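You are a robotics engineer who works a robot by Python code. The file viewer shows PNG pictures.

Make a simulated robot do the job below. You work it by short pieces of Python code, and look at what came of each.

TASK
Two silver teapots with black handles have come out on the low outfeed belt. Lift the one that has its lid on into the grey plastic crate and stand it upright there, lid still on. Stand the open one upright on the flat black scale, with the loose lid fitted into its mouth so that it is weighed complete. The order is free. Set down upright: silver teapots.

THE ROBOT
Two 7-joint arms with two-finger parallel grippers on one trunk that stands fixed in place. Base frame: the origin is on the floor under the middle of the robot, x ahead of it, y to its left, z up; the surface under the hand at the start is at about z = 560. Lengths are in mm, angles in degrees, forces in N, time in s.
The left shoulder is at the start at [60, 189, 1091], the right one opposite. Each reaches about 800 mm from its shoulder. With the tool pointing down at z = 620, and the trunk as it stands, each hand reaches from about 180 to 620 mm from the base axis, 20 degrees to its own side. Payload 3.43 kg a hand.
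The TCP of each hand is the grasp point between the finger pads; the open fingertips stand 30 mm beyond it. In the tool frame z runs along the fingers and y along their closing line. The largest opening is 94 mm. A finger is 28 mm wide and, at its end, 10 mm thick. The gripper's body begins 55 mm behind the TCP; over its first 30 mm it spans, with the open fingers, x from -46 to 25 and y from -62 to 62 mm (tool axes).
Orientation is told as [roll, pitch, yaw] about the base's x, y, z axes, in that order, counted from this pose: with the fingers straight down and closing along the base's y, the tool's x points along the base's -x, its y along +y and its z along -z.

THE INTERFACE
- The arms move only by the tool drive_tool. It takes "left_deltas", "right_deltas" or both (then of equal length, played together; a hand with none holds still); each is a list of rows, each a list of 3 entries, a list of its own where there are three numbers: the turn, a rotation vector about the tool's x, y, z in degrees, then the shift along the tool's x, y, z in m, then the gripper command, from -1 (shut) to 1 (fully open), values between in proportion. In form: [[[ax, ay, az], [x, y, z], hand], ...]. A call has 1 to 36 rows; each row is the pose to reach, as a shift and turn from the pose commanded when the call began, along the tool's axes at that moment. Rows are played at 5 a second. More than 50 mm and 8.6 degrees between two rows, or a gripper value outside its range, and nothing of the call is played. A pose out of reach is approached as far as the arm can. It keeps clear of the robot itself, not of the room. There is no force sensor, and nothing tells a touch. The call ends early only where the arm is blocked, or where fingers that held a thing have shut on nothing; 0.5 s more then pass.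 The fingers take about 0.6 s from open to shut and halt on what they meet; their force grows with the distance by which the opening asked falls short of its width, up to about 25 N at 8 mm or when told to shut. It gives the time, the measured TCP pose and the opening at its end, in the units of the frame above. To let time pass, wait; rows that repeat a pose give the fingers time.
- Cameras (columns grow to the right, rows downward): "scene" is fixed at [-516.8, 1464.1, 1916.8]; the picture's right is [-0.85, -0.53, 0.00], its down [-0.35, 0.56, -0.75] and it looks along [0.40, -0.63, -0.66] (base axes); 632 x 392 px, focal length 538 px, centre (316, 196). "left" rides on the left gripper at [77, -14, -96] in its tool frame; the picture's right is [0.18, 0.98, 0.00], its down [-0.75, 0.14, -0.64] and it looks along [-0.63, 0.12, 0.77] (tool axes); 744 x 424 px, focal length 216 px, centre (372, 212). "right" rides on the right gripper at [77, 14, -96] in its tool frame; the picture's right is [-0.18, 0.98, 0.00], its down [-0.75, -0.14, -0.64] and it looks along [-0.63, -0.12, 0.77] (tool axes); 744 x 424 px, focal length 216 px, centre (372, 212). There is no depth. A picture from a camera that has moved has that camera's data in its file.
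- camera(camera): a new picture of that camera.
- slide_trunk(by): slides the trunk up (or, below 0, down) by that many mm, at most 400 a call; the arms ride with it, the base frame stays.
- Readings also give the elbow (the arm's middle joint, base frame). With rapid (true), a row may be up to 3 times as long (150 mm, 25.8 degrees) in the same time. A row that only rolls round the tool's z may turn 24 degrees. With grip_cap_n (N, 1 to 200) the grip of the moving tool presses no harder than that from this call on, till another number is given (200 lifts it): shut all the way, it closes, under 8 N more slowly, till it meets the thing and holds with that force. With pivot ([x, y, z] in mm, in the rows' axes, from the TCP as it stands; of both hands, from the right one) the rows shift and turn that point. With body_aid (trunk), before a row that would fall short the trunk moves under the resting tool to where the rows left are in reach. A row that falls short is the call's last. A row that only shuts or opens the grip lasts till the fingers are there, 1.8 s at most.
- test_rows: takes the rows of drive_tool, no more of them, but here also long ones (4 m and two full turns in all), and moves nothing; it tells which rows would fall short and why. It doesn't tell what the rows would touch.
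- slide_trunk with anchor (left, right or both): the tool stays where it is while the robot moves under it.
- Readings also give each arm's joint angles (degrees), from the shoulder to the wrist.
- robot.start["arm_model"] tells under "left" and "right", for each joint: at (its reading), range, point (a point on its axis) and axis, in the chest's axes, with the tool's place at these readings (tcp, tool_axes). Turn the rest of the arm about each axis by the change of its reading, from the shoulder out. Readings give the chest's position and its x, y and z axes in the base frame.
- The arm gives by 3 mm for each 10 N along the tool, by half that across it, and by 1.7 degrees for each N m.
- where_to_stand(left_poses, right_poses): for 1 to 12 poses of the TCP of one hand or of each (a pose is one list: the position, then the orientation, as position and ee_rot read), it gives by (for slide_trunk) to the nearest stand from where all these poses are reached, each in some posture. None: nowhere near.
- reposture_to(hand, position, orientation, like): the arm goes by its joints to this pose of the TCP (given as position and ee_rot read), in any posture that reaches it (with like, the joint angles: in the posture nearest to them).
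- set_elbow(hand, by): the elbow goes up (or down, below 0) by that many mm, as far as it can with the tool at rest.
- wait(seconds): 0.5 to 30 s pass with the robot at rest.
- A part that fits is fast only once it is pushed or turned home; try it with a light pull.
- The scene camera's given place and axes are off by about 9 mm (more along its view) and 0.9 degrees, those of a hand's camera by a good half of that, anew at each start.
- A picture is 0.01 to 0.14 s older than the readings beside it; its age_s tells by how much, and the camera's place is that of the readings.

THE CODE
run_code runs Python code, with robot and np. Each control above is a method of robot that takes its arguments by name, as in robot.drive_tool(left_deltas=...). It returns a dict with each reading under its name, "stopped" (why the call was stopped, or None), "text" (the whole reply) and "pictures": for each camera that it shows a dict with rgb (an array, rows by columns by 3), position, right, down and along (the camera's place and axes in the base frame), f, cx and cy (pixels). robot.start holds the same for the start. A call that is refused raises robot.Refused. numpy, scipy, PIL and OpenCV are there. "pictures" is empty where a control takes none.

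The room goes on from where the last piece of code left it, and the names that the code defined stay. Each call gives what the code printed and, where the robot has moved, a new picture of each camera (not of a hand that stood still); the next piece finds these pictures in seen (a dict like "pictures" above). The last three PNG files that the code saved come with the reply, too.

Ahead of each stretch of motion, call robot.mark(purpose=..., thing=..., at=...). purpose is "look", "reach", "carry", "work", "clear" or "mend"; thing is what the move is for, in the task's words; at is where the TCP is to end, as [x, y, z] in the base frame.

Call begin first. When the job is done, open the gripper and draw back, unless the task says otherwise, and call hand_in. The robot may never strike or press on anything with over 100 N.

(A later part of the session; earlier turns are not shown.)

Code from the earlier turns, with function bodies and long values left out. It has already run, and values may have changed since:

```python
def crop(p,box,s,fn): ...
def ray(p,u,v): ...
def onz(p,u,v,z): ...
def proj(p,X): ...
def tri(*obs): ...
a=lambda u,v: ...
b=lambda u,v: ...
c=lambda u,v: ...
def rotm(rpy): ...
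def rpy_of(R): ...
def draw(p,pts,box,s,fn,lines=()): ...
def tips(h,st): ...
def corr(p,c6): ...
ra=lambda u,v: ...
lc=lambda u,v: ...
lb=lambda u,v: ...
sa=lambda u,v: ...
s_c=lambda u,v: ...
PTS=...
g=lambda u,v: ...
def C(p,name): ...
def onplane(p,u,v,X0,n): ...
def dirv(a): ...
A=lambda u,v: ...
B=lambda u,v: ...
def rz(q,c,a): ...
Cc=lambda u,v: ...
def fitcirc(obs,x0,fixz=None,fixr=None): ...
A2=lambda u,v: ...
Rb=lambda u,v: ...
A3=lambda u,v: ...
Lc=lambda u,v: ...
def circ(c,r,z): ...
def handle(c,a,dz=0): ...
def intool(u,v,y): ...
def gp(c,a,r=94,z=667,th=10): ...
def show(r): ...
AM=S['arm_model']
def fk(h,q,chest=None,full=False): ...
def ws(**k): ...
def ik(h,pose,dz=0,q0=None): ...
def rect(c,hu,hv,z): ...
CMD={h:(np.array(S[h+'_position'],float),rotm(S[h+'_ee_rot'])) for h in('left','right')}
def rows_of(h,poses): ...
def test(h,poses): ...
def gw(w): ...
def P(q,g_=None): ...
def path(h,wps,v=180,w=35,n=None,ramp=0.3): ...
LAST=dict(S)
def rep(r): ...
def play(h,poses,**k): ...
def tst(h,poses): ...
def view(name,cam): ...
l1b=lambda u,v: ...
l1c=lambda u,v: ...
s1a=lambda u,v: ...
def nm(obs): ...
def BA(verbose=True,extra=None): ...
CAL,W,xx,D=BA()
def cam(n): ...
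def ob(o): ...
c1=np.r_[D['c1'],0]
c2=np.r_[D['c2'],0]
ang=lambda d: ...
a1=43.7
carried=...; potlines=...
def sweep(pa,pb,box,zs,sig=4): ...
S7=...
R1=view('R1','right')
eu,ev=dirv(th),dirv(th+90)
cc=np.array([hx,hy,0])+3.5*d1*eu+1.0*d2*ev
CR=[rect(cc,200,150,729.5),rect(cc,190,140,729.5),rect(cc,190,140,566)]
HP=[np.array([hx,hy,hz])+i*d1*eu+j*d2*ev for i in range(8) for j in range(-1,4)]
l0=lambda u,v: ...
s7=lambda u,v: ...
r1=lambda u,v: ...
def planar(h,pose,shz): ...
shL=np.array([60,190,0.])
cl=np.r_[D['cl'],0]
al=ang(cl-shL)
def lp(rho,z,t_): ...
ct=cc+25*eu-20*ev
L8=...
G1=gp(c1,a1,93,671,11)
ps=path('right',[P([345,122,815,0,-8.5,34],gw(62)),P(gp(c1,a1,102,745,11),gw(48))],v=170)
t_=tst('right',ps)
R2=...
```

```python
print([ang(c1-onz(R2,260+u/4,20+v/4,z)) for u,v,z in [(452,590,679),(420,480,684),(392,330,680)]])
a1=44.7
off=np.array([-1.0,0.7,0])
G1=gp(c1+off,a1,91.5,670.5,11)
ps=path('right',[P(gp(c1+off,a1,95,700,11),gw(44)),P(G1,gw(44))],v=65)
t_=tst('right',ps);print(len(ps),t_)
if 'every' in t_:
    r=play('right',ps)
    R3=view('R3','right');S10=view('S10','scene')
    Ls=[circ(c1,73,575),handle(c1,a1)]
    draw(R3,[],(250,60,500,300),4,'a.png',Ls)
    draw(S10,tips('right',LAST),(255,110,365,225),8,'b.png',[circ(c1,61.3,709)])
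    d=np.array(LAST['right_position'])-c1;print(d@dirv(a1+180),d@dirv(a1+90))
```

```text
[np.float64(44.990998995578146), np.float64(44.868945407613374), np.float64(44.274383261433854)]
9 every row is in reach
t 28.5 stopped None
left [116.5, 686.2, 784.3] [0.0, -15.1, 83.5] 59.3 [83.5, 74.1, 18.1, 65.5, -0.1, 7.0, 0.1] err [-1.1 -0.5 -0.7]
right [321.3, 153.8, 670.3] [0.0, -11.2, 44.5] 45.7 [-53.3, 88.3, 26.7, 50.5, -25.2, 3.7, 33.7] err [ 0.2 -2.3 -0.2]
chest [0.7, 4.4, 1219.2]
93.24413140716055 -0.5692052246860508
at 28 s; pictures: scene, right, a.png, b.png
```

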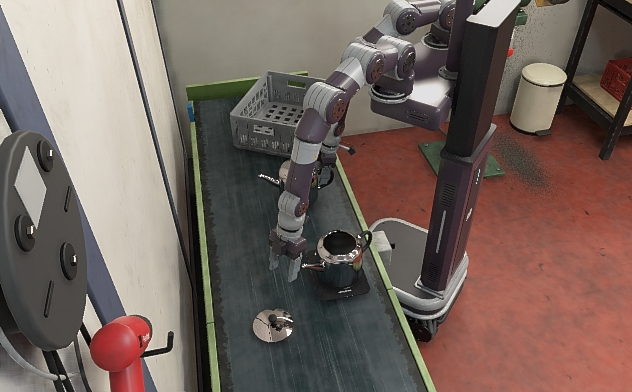

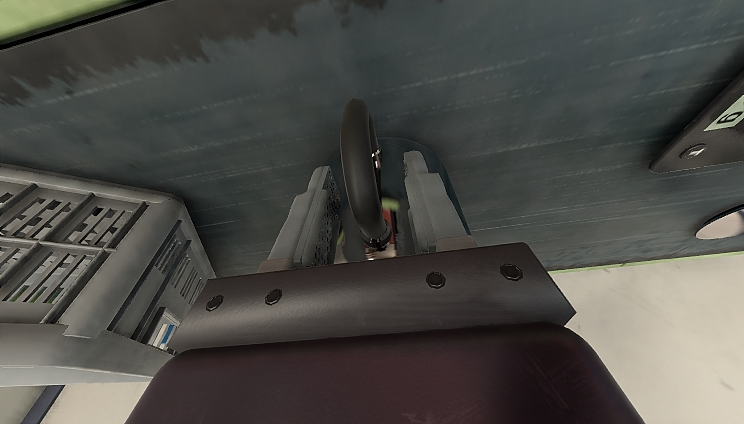

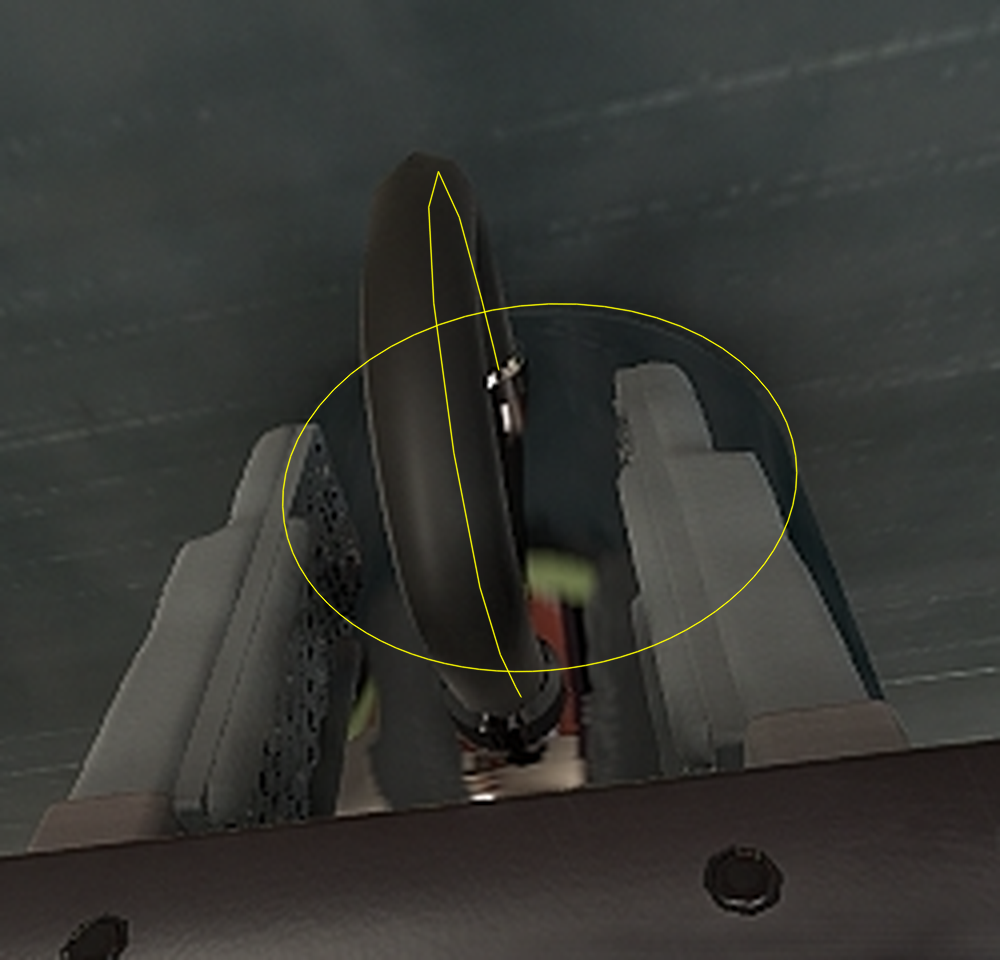

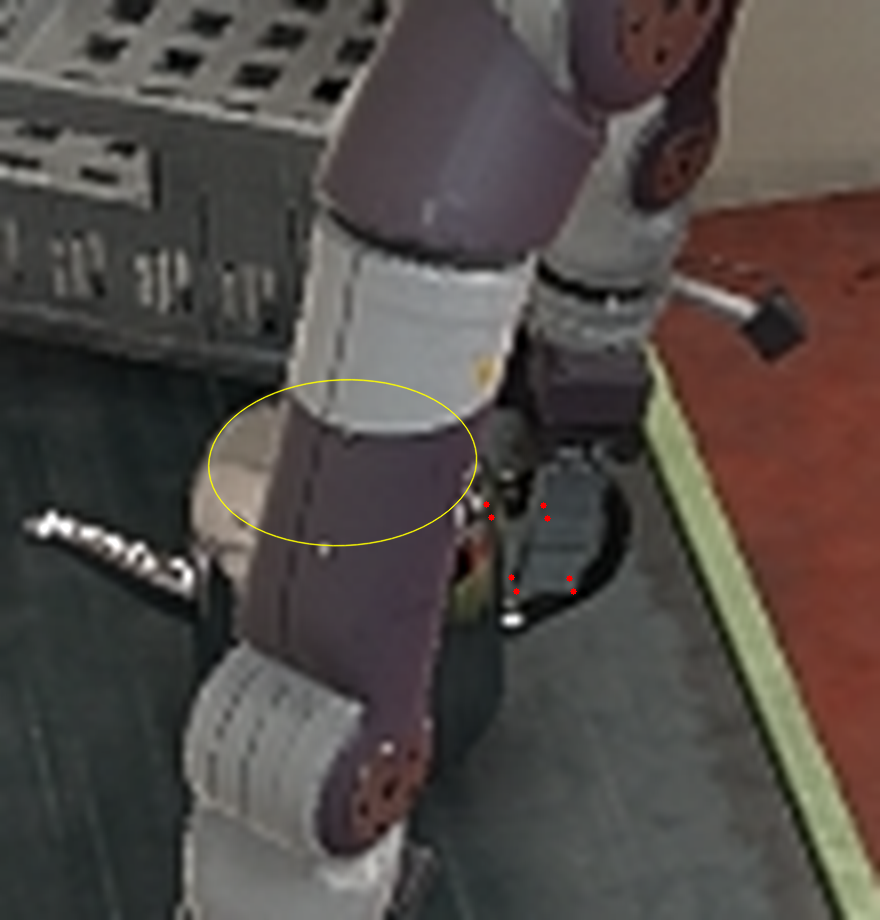

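```python
p,R=CMD['right'];d=dirv(a1)*2.0+dirv(a1-90)*0.4
r=play('right',[(p+d*0.7,R,gw(32)),(p+d,R,gw(22)),(p+d,R,-1)])
R4=view('R4','right');S11=view('S11','scene')
GR1=(np.array(LAST['right_position']),rotm(LAST['right_ee_rot']))
draw(R4,[],(250,60,500,300),4,'a.png',Ls)
d=np.array(LAST['right_position'])-c1;print(d@dirv(a1+180),d@dirv(a1+90))
def crate_uv(X): return np.array([(X-cc)@eu,(X-cc)@ev])
print(crate_uv(c1),crate_uv(ct))
wp=[P(gp(c1,a1,90,720,12),-1),P(gp(c1+[8,-8,0],a1-2,91,815,13),-1),P(gp(c1+[70,-50,0],a1-15,91,868,13),-1),P(gp(np.array([600,40,0.]),-3,91,872,13),-1),P(gp(ct,-43,91,868,13),-1)]
print(tst('right',wp))
```

```text
t 29.5 stopped None
left [116.5, 686.8, 785.8] [0.0, -15.1, 83.5] 59.3 [83.5, 74.1, 18.1, 65.5, -0.1, 7.1, 0.1] err [-1.1  0.1  0.8]
right [324.6, 156.2, 671.1] [0.0, -11.1, 44.8] 18.0 [-53.3, 89.5, 23.8, 52.1, -23.6, 3.8, 32.0] err [ 1.8 -1.1  0.6]
chest [0.4, 4.3, 1219.2]
89.21034585663446 -1.1844890066655556
[-423.4 -237.2] [ 25. -20.]
every row is in reach
at 30 s; pictures: scene, right, a.png
```

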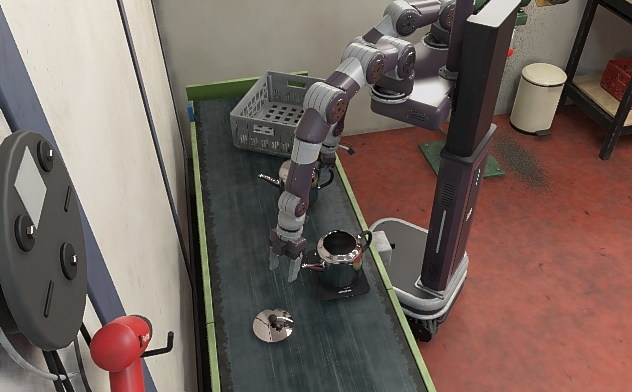

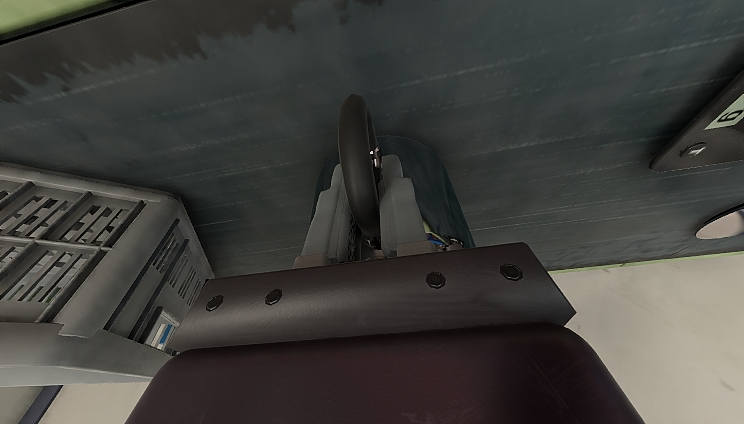

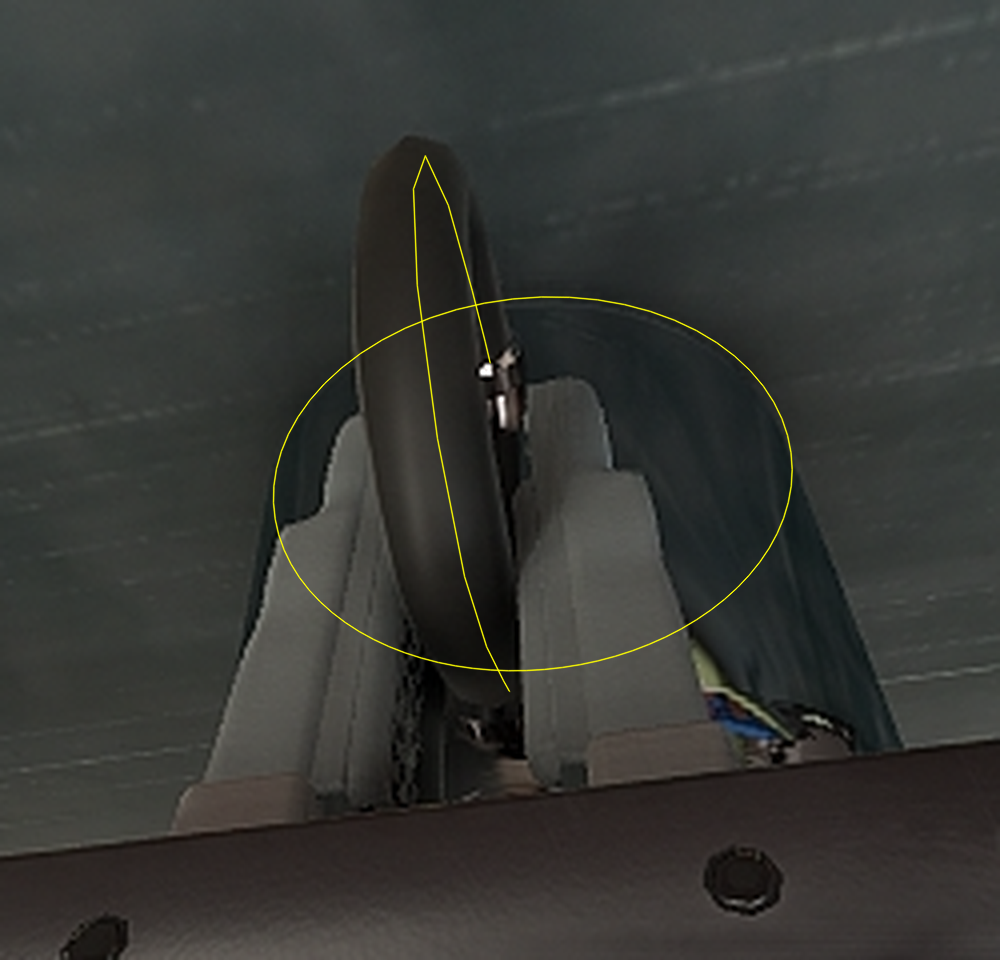

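```python
robot.mark(purpose='carry',thing='silver teapot with its lid on',at=[float(x) for x in gp(ct,-43,91,684,13)[:3]])
p,R=CMD['right']
ps=path('right',[(p+[0,0,55],R,-1)],v=60)
t_=tst('right',ps);print(len(ps),t_)
if 'every' in t_:
    r=play('right',ps)
    R5=view('R5','right');S12=view('S12','scene')
    Lc1=[carried(x,GR1,'right') for x in potlines(c1,a1)]
    draw(R5,[],(250,60,500,300),4,'a.png',Lc1[1:3])
    draw(S12,[carried(W['sp1'],GR1,'right')],(245,100,365,225),8,'b.png',Lc1[1:3])
    draw(S11,[W['sp1']],(245,100,365,225),8,'c.png',potlines(c1,a1)[1:3])
```

```text
7 every row is in reach
t 32.4 stopped None
left [117.0, 686.9, 785.7] [0.0, -15.1, 83.5] 59.3 [83.5, 74.1, 18.1, 65.5, -0.1, 7.0, 0.1] err [-0.6  0.2  0.7]
right [321.4, 154.8, 727.1] [0.0, -10.9, 44.6] 18.1 [-53.4, 73.0, 35.6, 57.3, -27.4, 3.5, 36.0] err [-1.4 -2.5  1.6]
chest [0.6, 2.7, 1218.8]
at 32 s; pictures: scene, right, a.png, b.png, c.png
```

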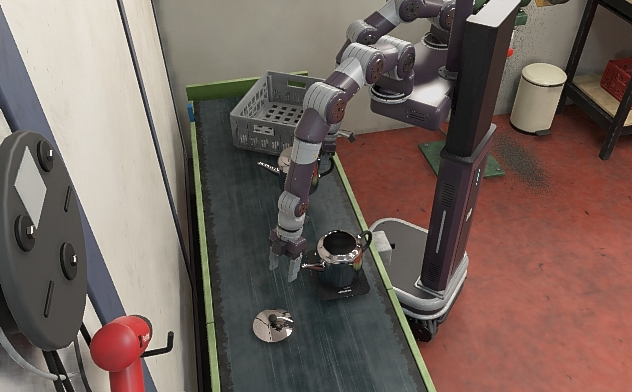

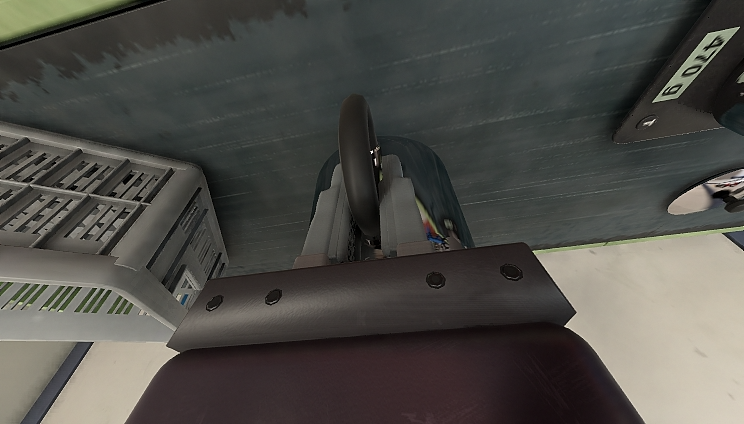

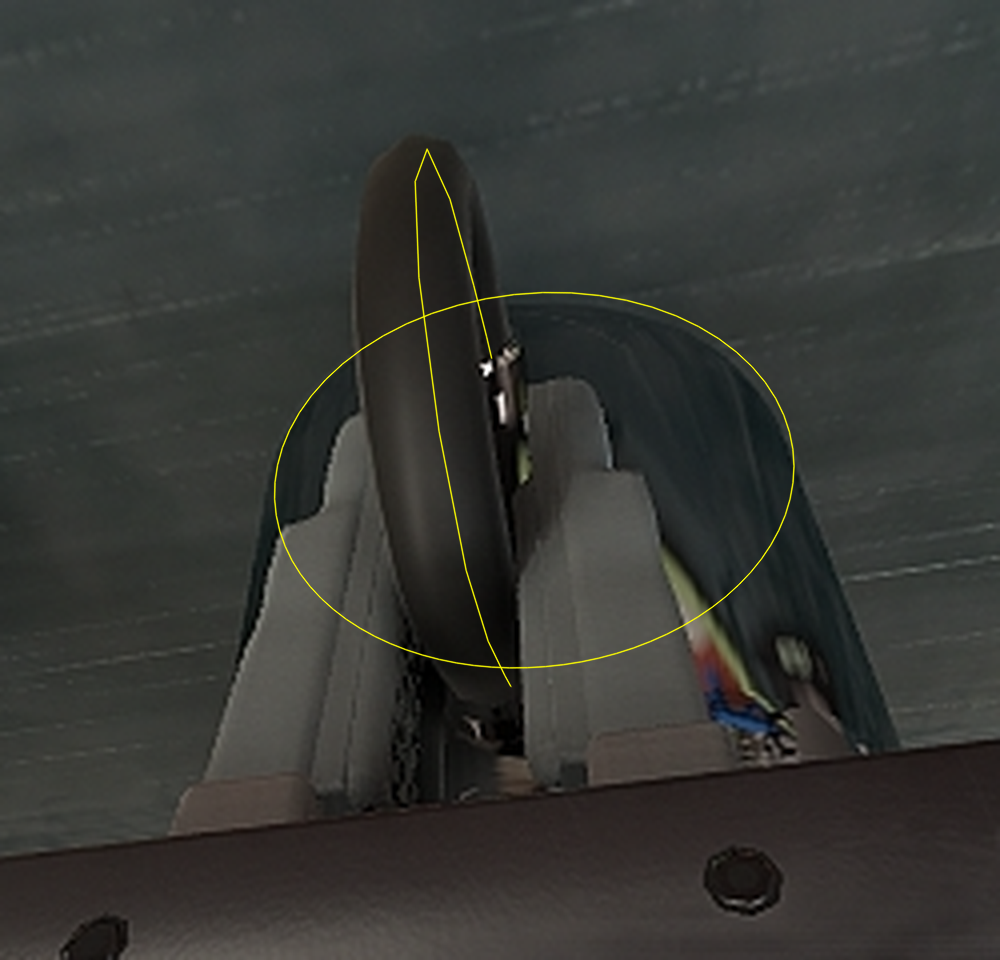

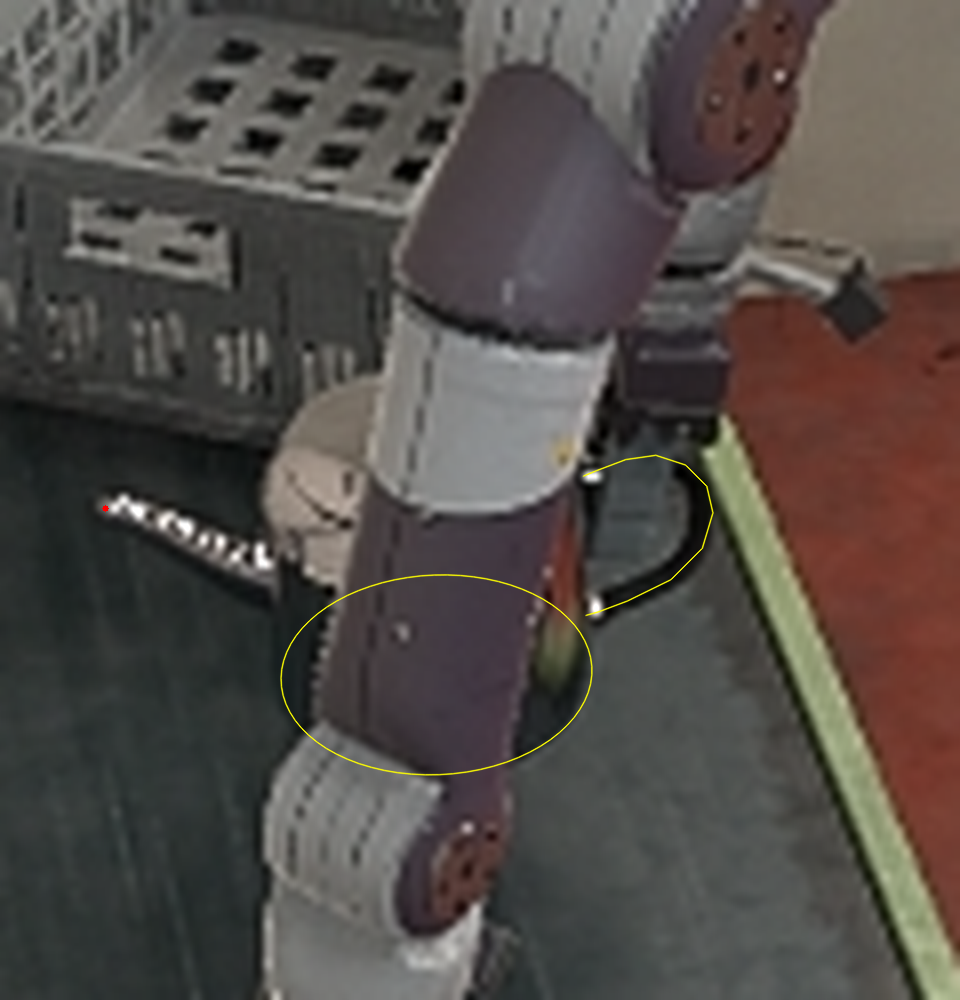

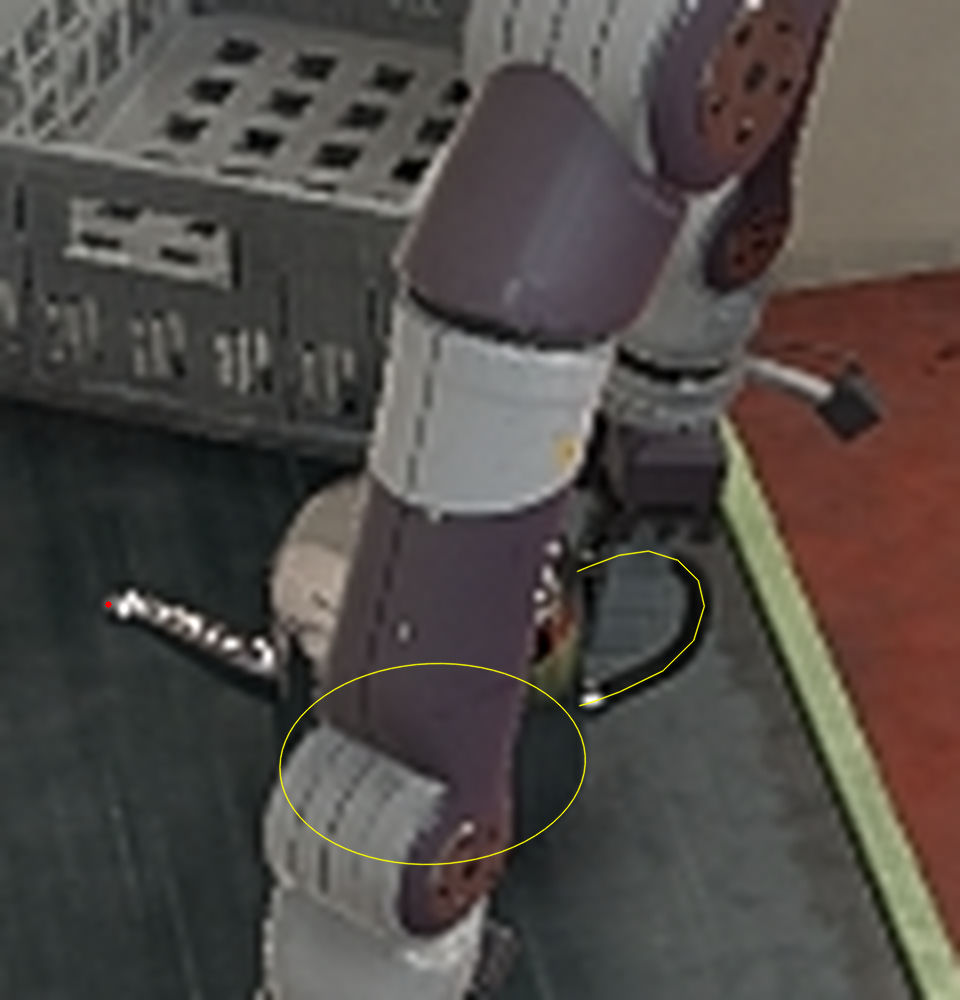

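```python
ct=cc+22*eu-18*ev;at_=-42
wp=[P(gp(c1+[10,-10,0],a1-3,91,815,11.3),-1),P(gp(c1+[72,-50,0],a1-15,91,868,11.3),-1),P(gp(np.array([595,40,0.]),-4,91,876,11.3),-1),P(gp(ct,at_,91,870,11.3),-1)]
ps=path('right',wp,v=135,w=25,ramp=0.2)
for q in ps:
    b0=(np.r_[c1[:2],559.5]-GR1[0])@GR1[1]@q[1].T+q[0];uv=crate_uv(b0);dd=np.linalg.norm(np.maximum(np.abs(uv)-[200,150],0))
    if dd<120: print(round(dd),round(b0[2]),end='; ')
t_=tst('right',ps);print(len(ps),t_)
if 'every' in t_:
    r=play('right',ps)
    R6=view('R6','right');S13=view('S13','scene')
    Lc1=[carried(x,GR1,'right') for x in potlines(c1,a1)]
    draw(R6,HP,(100,0,700,330),2.6,'a.png',CR+[circ(ct,73,572)])
    draw(S13,[carried(W['sp1'],GR1,'right')],(220,20,360,170),7,'b.png',Lc1[1:3]+[circ(ct,73,572)])
```

```text
113 761; 91 763; 67 764; 43 764; 18 765; 0 765; 0 765; 0 764; 0 764; 0 763; 0 762; 0 761; 0 760; 0 759; 0 759; 0 759; 26 every row is in reach
t 38.2 stopped None
left [118.2, 686.7, 784.4] [0.1, -15.1, 83.5] 59.3 [83.6, 72.9, 19.0, 65.4, 0.3, 7.4, -0.4] err [ 0.6  0.  -0.6]
right [639.8, -99.6, 869.2] [0.5, -11.0, -42.3] 18.1 [-11.6, 84.0, 4.6, 36.6, -11.3, 48.4, 60.9] err [ 1.4  0.2 -0.8]
chest [2.2, 1.8, 1213.2]
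at 38 s; pictures: scene, right, a.png, b.png
```

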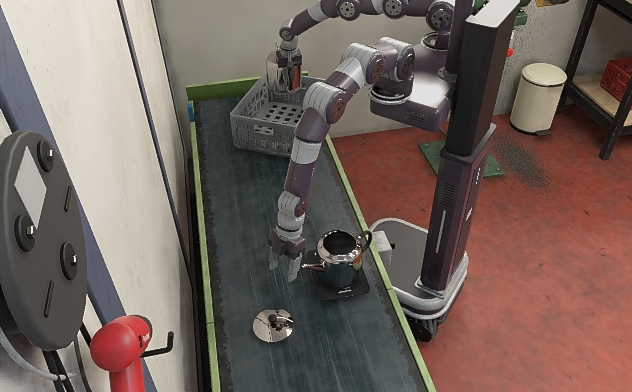

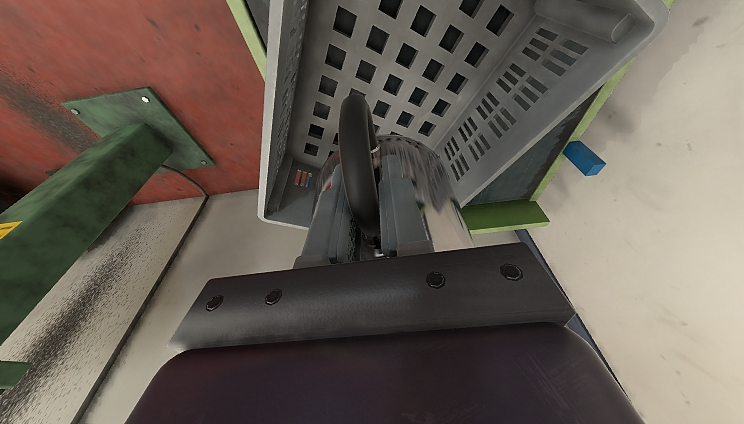

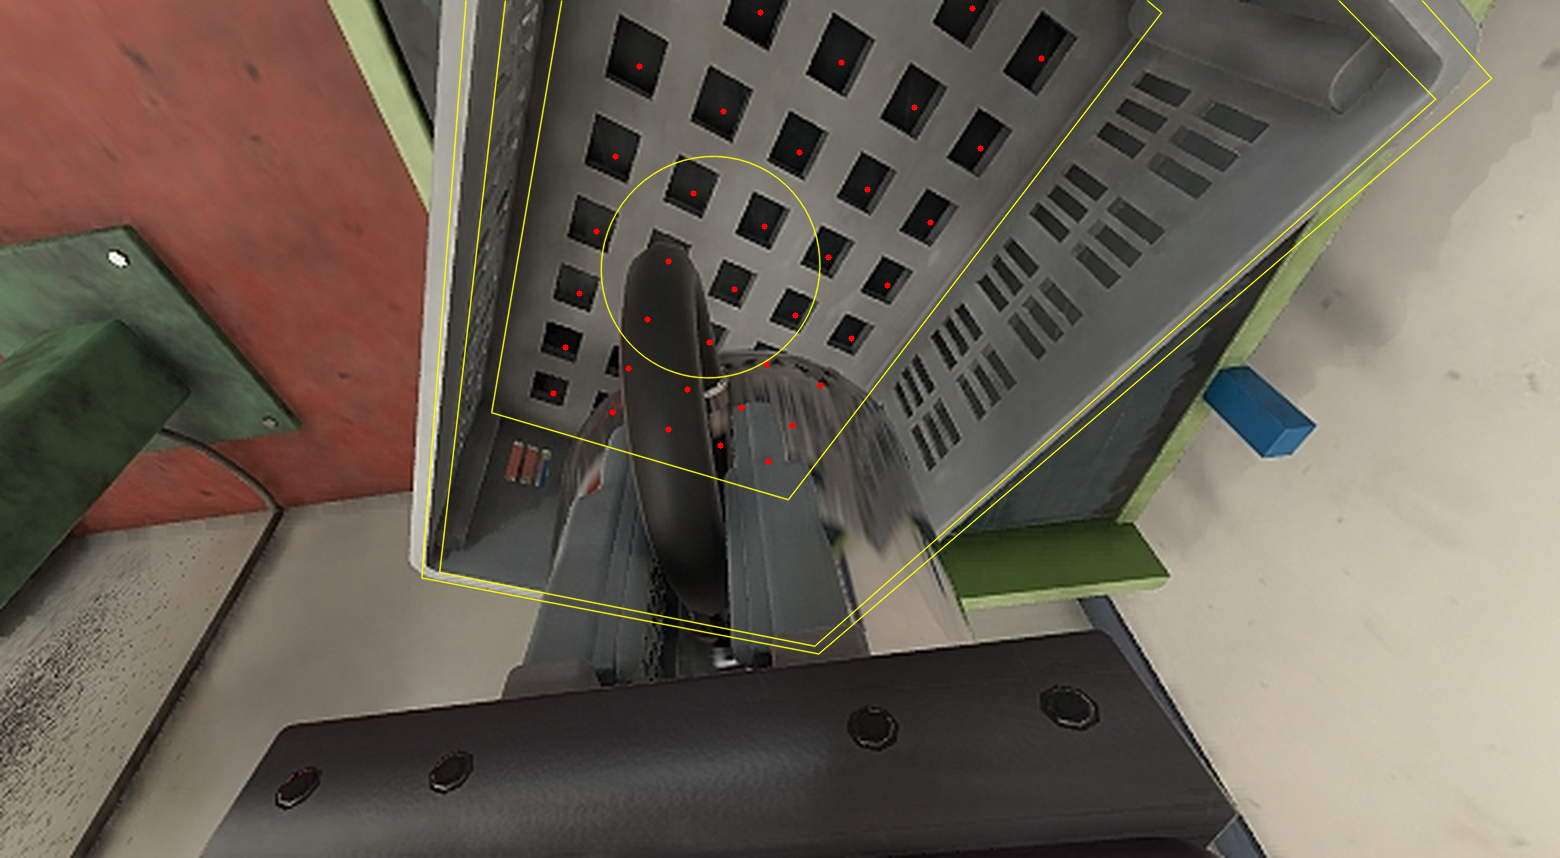

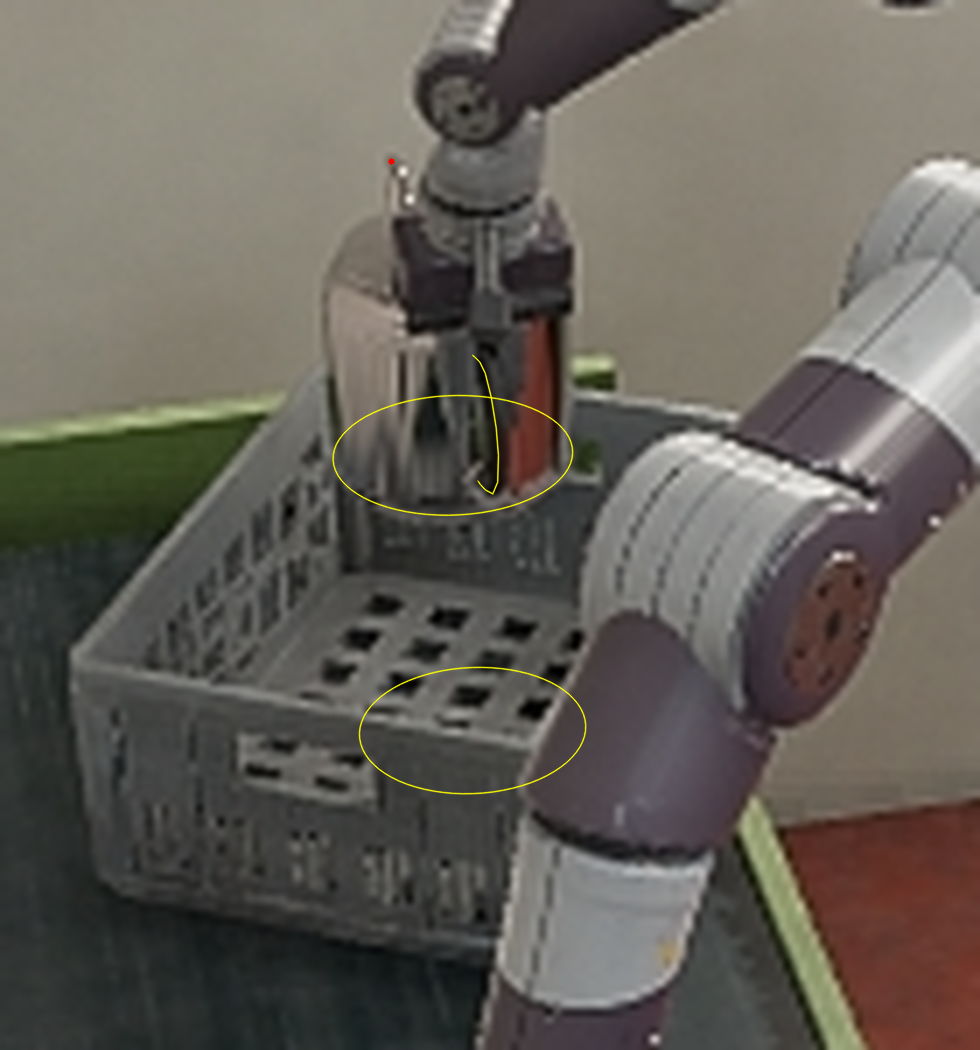

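```python
z0=LAST['right_position'][2]
r=robot.slide_trunk(by=-163,anchor='left')
CMD['right']=(CMD['right'][0]+[0,0,r['right_position'][2]-z0],CMD['right'][1]);rep(r)
R7=view('R7','right');S14=view('S14','scene')
draw(R7,HP,(100,0,700,330),2.6,'a.png',CR+[circ(ct,73,572)])
crop(S14,(220,20,360,170),7,'b.png')
```

```text
t 40.8 stopped None
left [116.0, 686.4, 786.3] [0.1, -15.1, 83.5] 59.3 [83.7, 69.4, 18.6, 69.1, 0.5, 7.6, -0.6] err [-1.6 -0.3  1.3]
right [639.1, -99.1, 832.8] [0.2, -11.3, -42.3] 18.1 [-11.8, 88.0, 2.7, 34.8, -12.0, 48.1, 61.6] err [ 0.7  0.7 -0.8]
chest [2.1, 1.5, 1195.4]
at 41 s; pictures: scene, right, a.png, b.png
```

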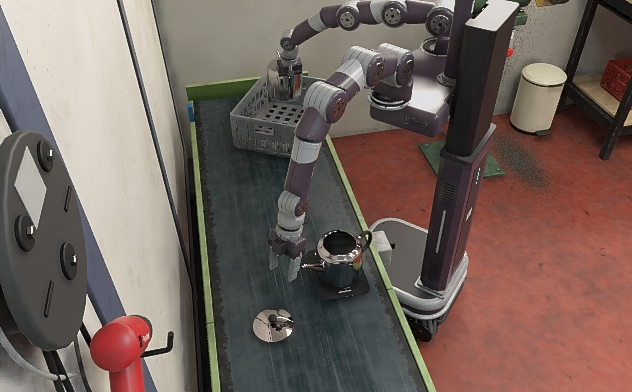

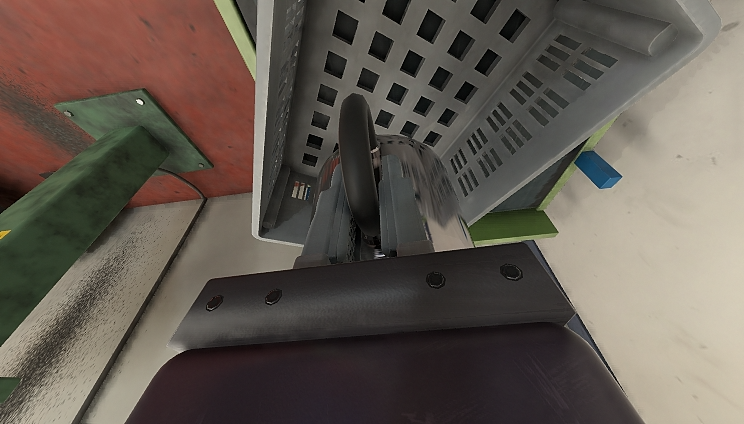

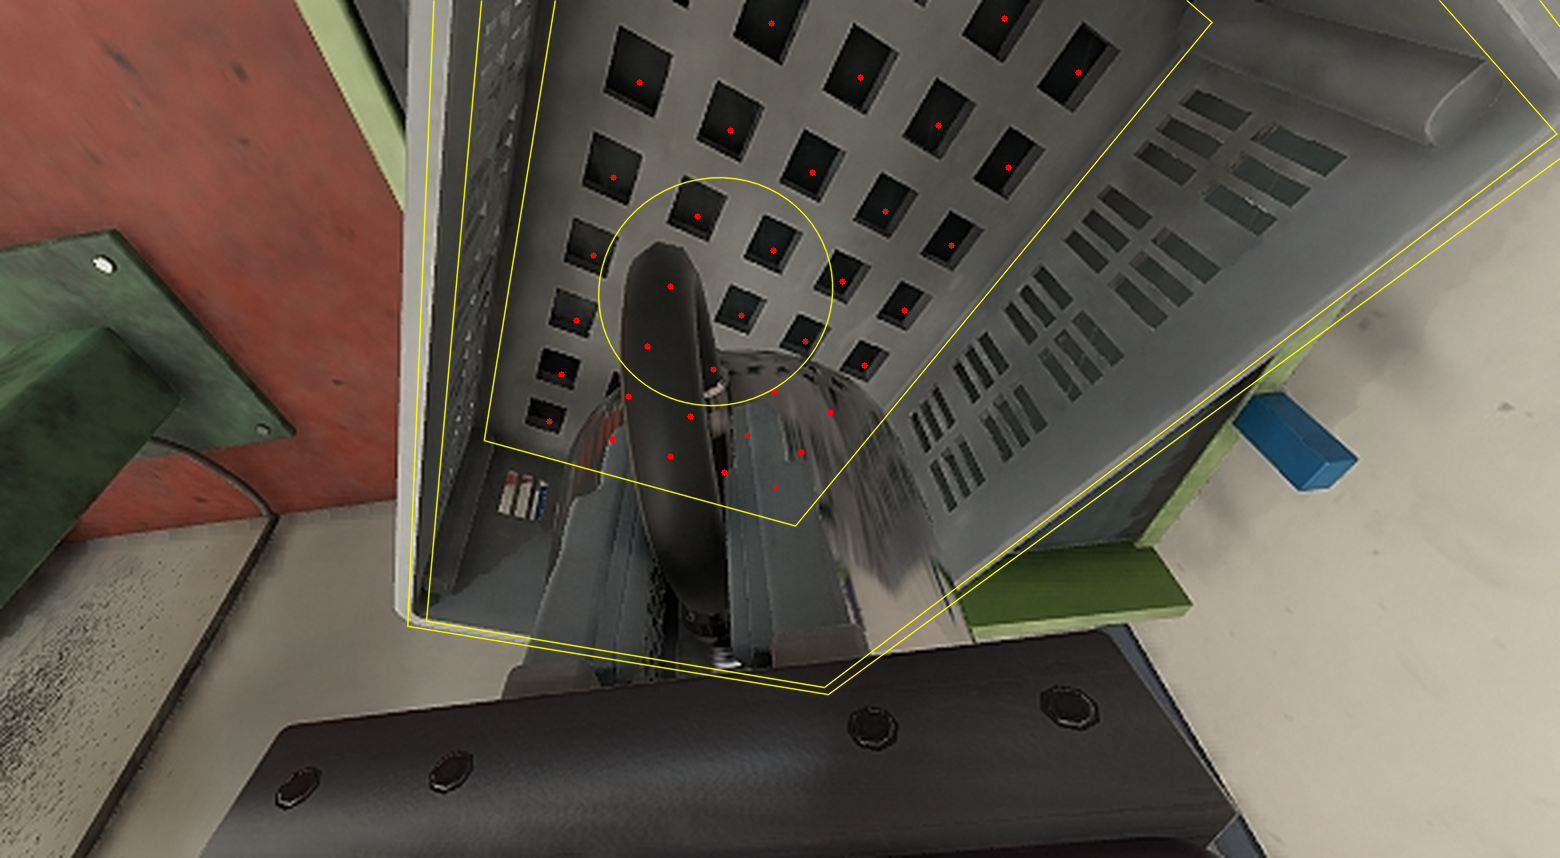

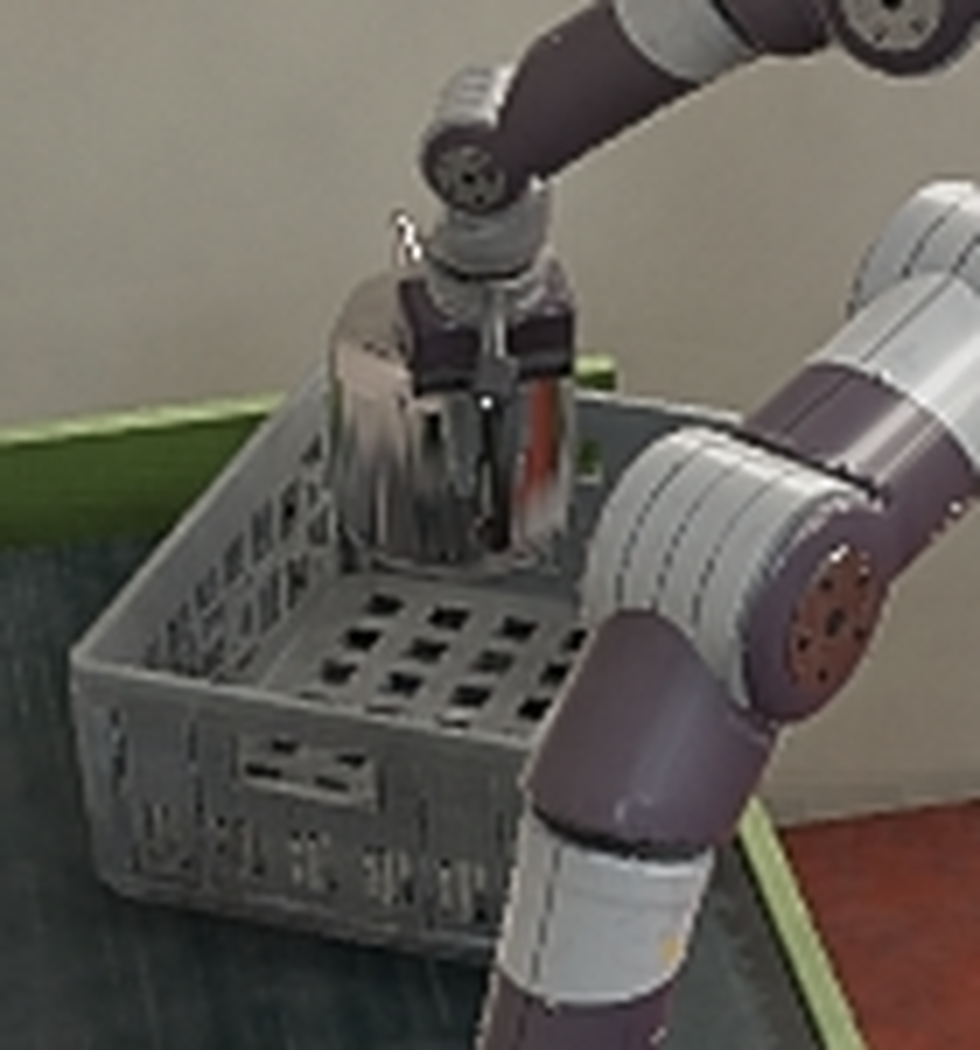

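```python
print(r['text'])
p,R=CMD['right']
print(tst('right',[(p-[0,0,d],R,-1) for d in (20,40,60,80,100,120,150)]))
print(ws(right_poses=[gp(ct,at_,91,683,11.3),gp(ct,at_,91,830,11.3)]),ws(right_poses=[gp(ct,at_,91,683,11.3)]))
```

```text
time_s: 40.8
left_position: [116.0, 686.4, 786.3]
left_ee_rot: [0.1, -15.1, 83.5]
left_width: 59.3
left_joint angles: [83.7, 69.4, 18.6, 69.1, 0.5, 7.6, -0.6]
left_elbow: [93.7, 493.7, 1223.1]
right_position: [639.1, -99.1, 832.8]
right_ee_rot: [0.2, -11.3, -42.3]
right_width: 18.1
right_joint angles: [-11.8, 88.0, 2.7, 34.8, -12.0, 48.1, 61.6]
right_elbow: [371.5, -121.5, 1163.6]
right hand out of reach, approached as far as the arm can: row 1
trunk travel left (down, up): [-767.0, 223.0]
chest position: [2.1, 1.5, 1195.4]
chest axes: [[1.0, 0.0, -0.0021], [0.0, 1.0, -0.0017], [0.0021, 0.0017, 1.0]]
right hand would fall short: row 3, 4, 5, 6, 7 (row 3: joint 6 at its end (1 is at the shoulder); short by 15.0 mm and 0.0 degrees; the last pose is in reach with the trunk moved by -150.0 mm; with body_aid the robot looks for a place from which the rows are in reach)
None -300.0
at 41 s; pictures: scene
```

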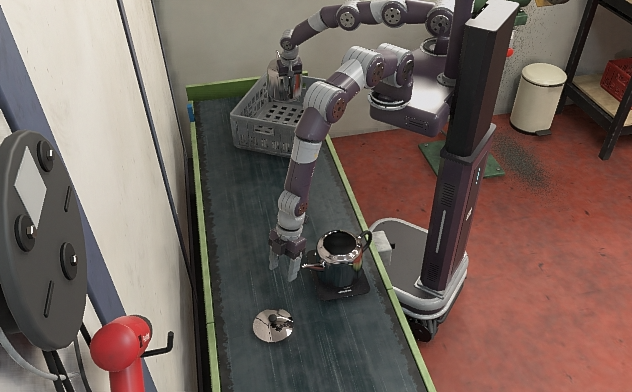

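```python
l8=lambda u,v:(L8,250+u/5,20+v/5)
print(fitcirc([l8(*q) for q in [(354,390),(385,283),(470,201),(580,174),(690,200),(780,280),(816,400),(790,530),(700,612),(595,631),(480,603),(385,510)]],[125,748,570,61],fixr=61.3))
print(tri(l8(577,504),ob(PTS['knob2'][0]),ob(PTS['knob2'][1])))
kn=np.array([126.,745.5,0]);ay=112
tgt=list(kn-dirv(ay)*14+[0,0,786])+[0,-15,ay]
ps=path('left',[P(tgt,gw(55))],v=120,w=35)
t_=tst('left',ps);print(len(ps),t_)
print(test('left',[tgt,list(kn-dirv(ay)*5+[0,0,735])+[0,-15,ay]]))
if 'every' in t_:
    robot.mark(purpose='reach',thing='loose lid',at=[float(x) for x in tgt[:3]])
    r=play('left',ps)
```

```text
(array([126. , 744.5, 573.9,  61.3]), array([ 0.1, -0.1, -0. , -0. ,  0.3,  0.2, -1.1,  0.6,  0.8, -0.9, -0. ,
        0.1]))
(array([125.7, 746.8, 600.2]), [1.7, 0.6, 1.8])
6 every row is in reach
every row is in reach
t 42.4 stopped None
left [129.9, 732.7, 787.6] [-0.3, -15.0, 112.3] 56.6 [80.0, 78.2, 14.8, 50.5, -18.7, 24.7, 48.5] err [-1.3  0.2  1.6]
right [636.5, -100.2, 832.9] [0.3, -11.3, -42.3] 18.1 [-11.8, 87.1, 3.3, 35.7, -12.1, 47.4, 61.8] err [-1.9 -0.4 -0.7]
chest [2.2, 1.6, 1195.4]
at 42 s; pictures: scene, left
```

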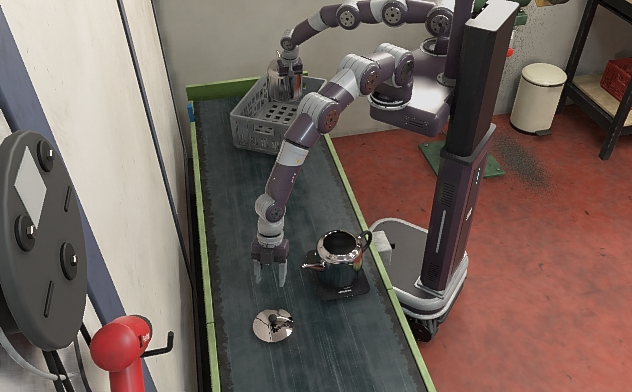

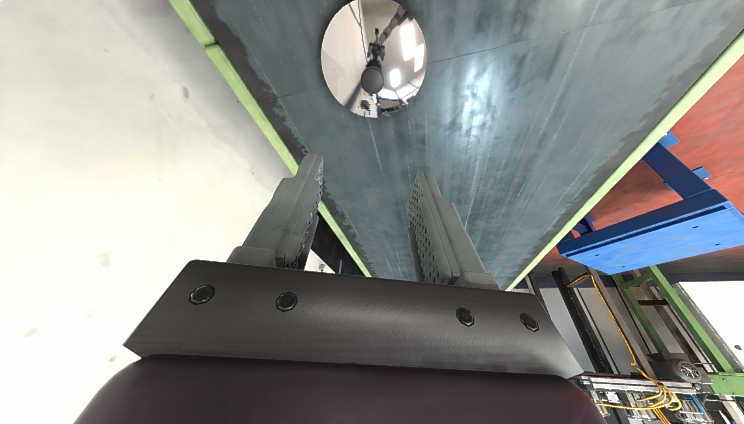

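```python
L9=view('L9','left')
robot.mark(purpose='carry',thing='silver teapot with its lid on',at=[float(x) for x in gp(ct,at_,91,683,11.3)[:3]])
r=robot.slide_trunk(by=-122)
for h in CMD: CMD[h]=(CMD[h][0]+[0,0,-122],CMD[h][1])
rep(r);print(r['text'])
R8=view('R8','right');S15=view('S15','scene');L10=view('L10','left')
draw(R8,HP,(100,0,700,330),2.6,'a.png',CR[2:]+[circ(ct,73,572)])
crop(S15,(220,20,360,170),7,'b.png')
```

```text
t 44.6 stopped None
left [130.4, 732.0, 667.2] [-0.3, -15.0, 112.2] 56.6 [79.9, 79.3, 13.4, 51.4, -19.1, 24.2, 48.9] err [-0.8 -0.5  3.2]
right [637.0, -98.5, 712.0] [0.2, -11.3, -42.3] 18.1 [-11.8, 88.8, 1.9, 35.0, -12.0, 47.9, 61.7] err [-1.4  1.3  0.4]
chest [2.1, 1.6, 1077.7]
time_s: 44.6
left_position: [130.4, 732.0, 667.2]
left_ee_rot: [-0.3, -15.0, 112.2]
left_width: 56.6
left_joint angles: [79.9, 79.3, 13.4, 51.4, -19.1, 24.2, 48.9]
left_elbow: [115.8, 494.7, 1064.6]
right_position: [637.0, -98.5, 712.0]
right_ee_rot: [0.2, -11.3, -42.3]
right_width: 18.1
right_joint angles: [-11.8, 88.8, 1.9, 35.0, -12.0, 47.9, 61.7]
right_elbow: [370.6, -123.7, 1046.1]
trunk travel left (down, up): [-645.0, 345.0]
chest position: [2.1, 1.6, 1077.7]
chest axes: [[1.0, 0.0, -0.0021], [0.0, 1.0, -0.0018], [0.0021, 0.0018, 1.0]]
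at 45 s; pictures: scene, right, left, a.png, b.png
```

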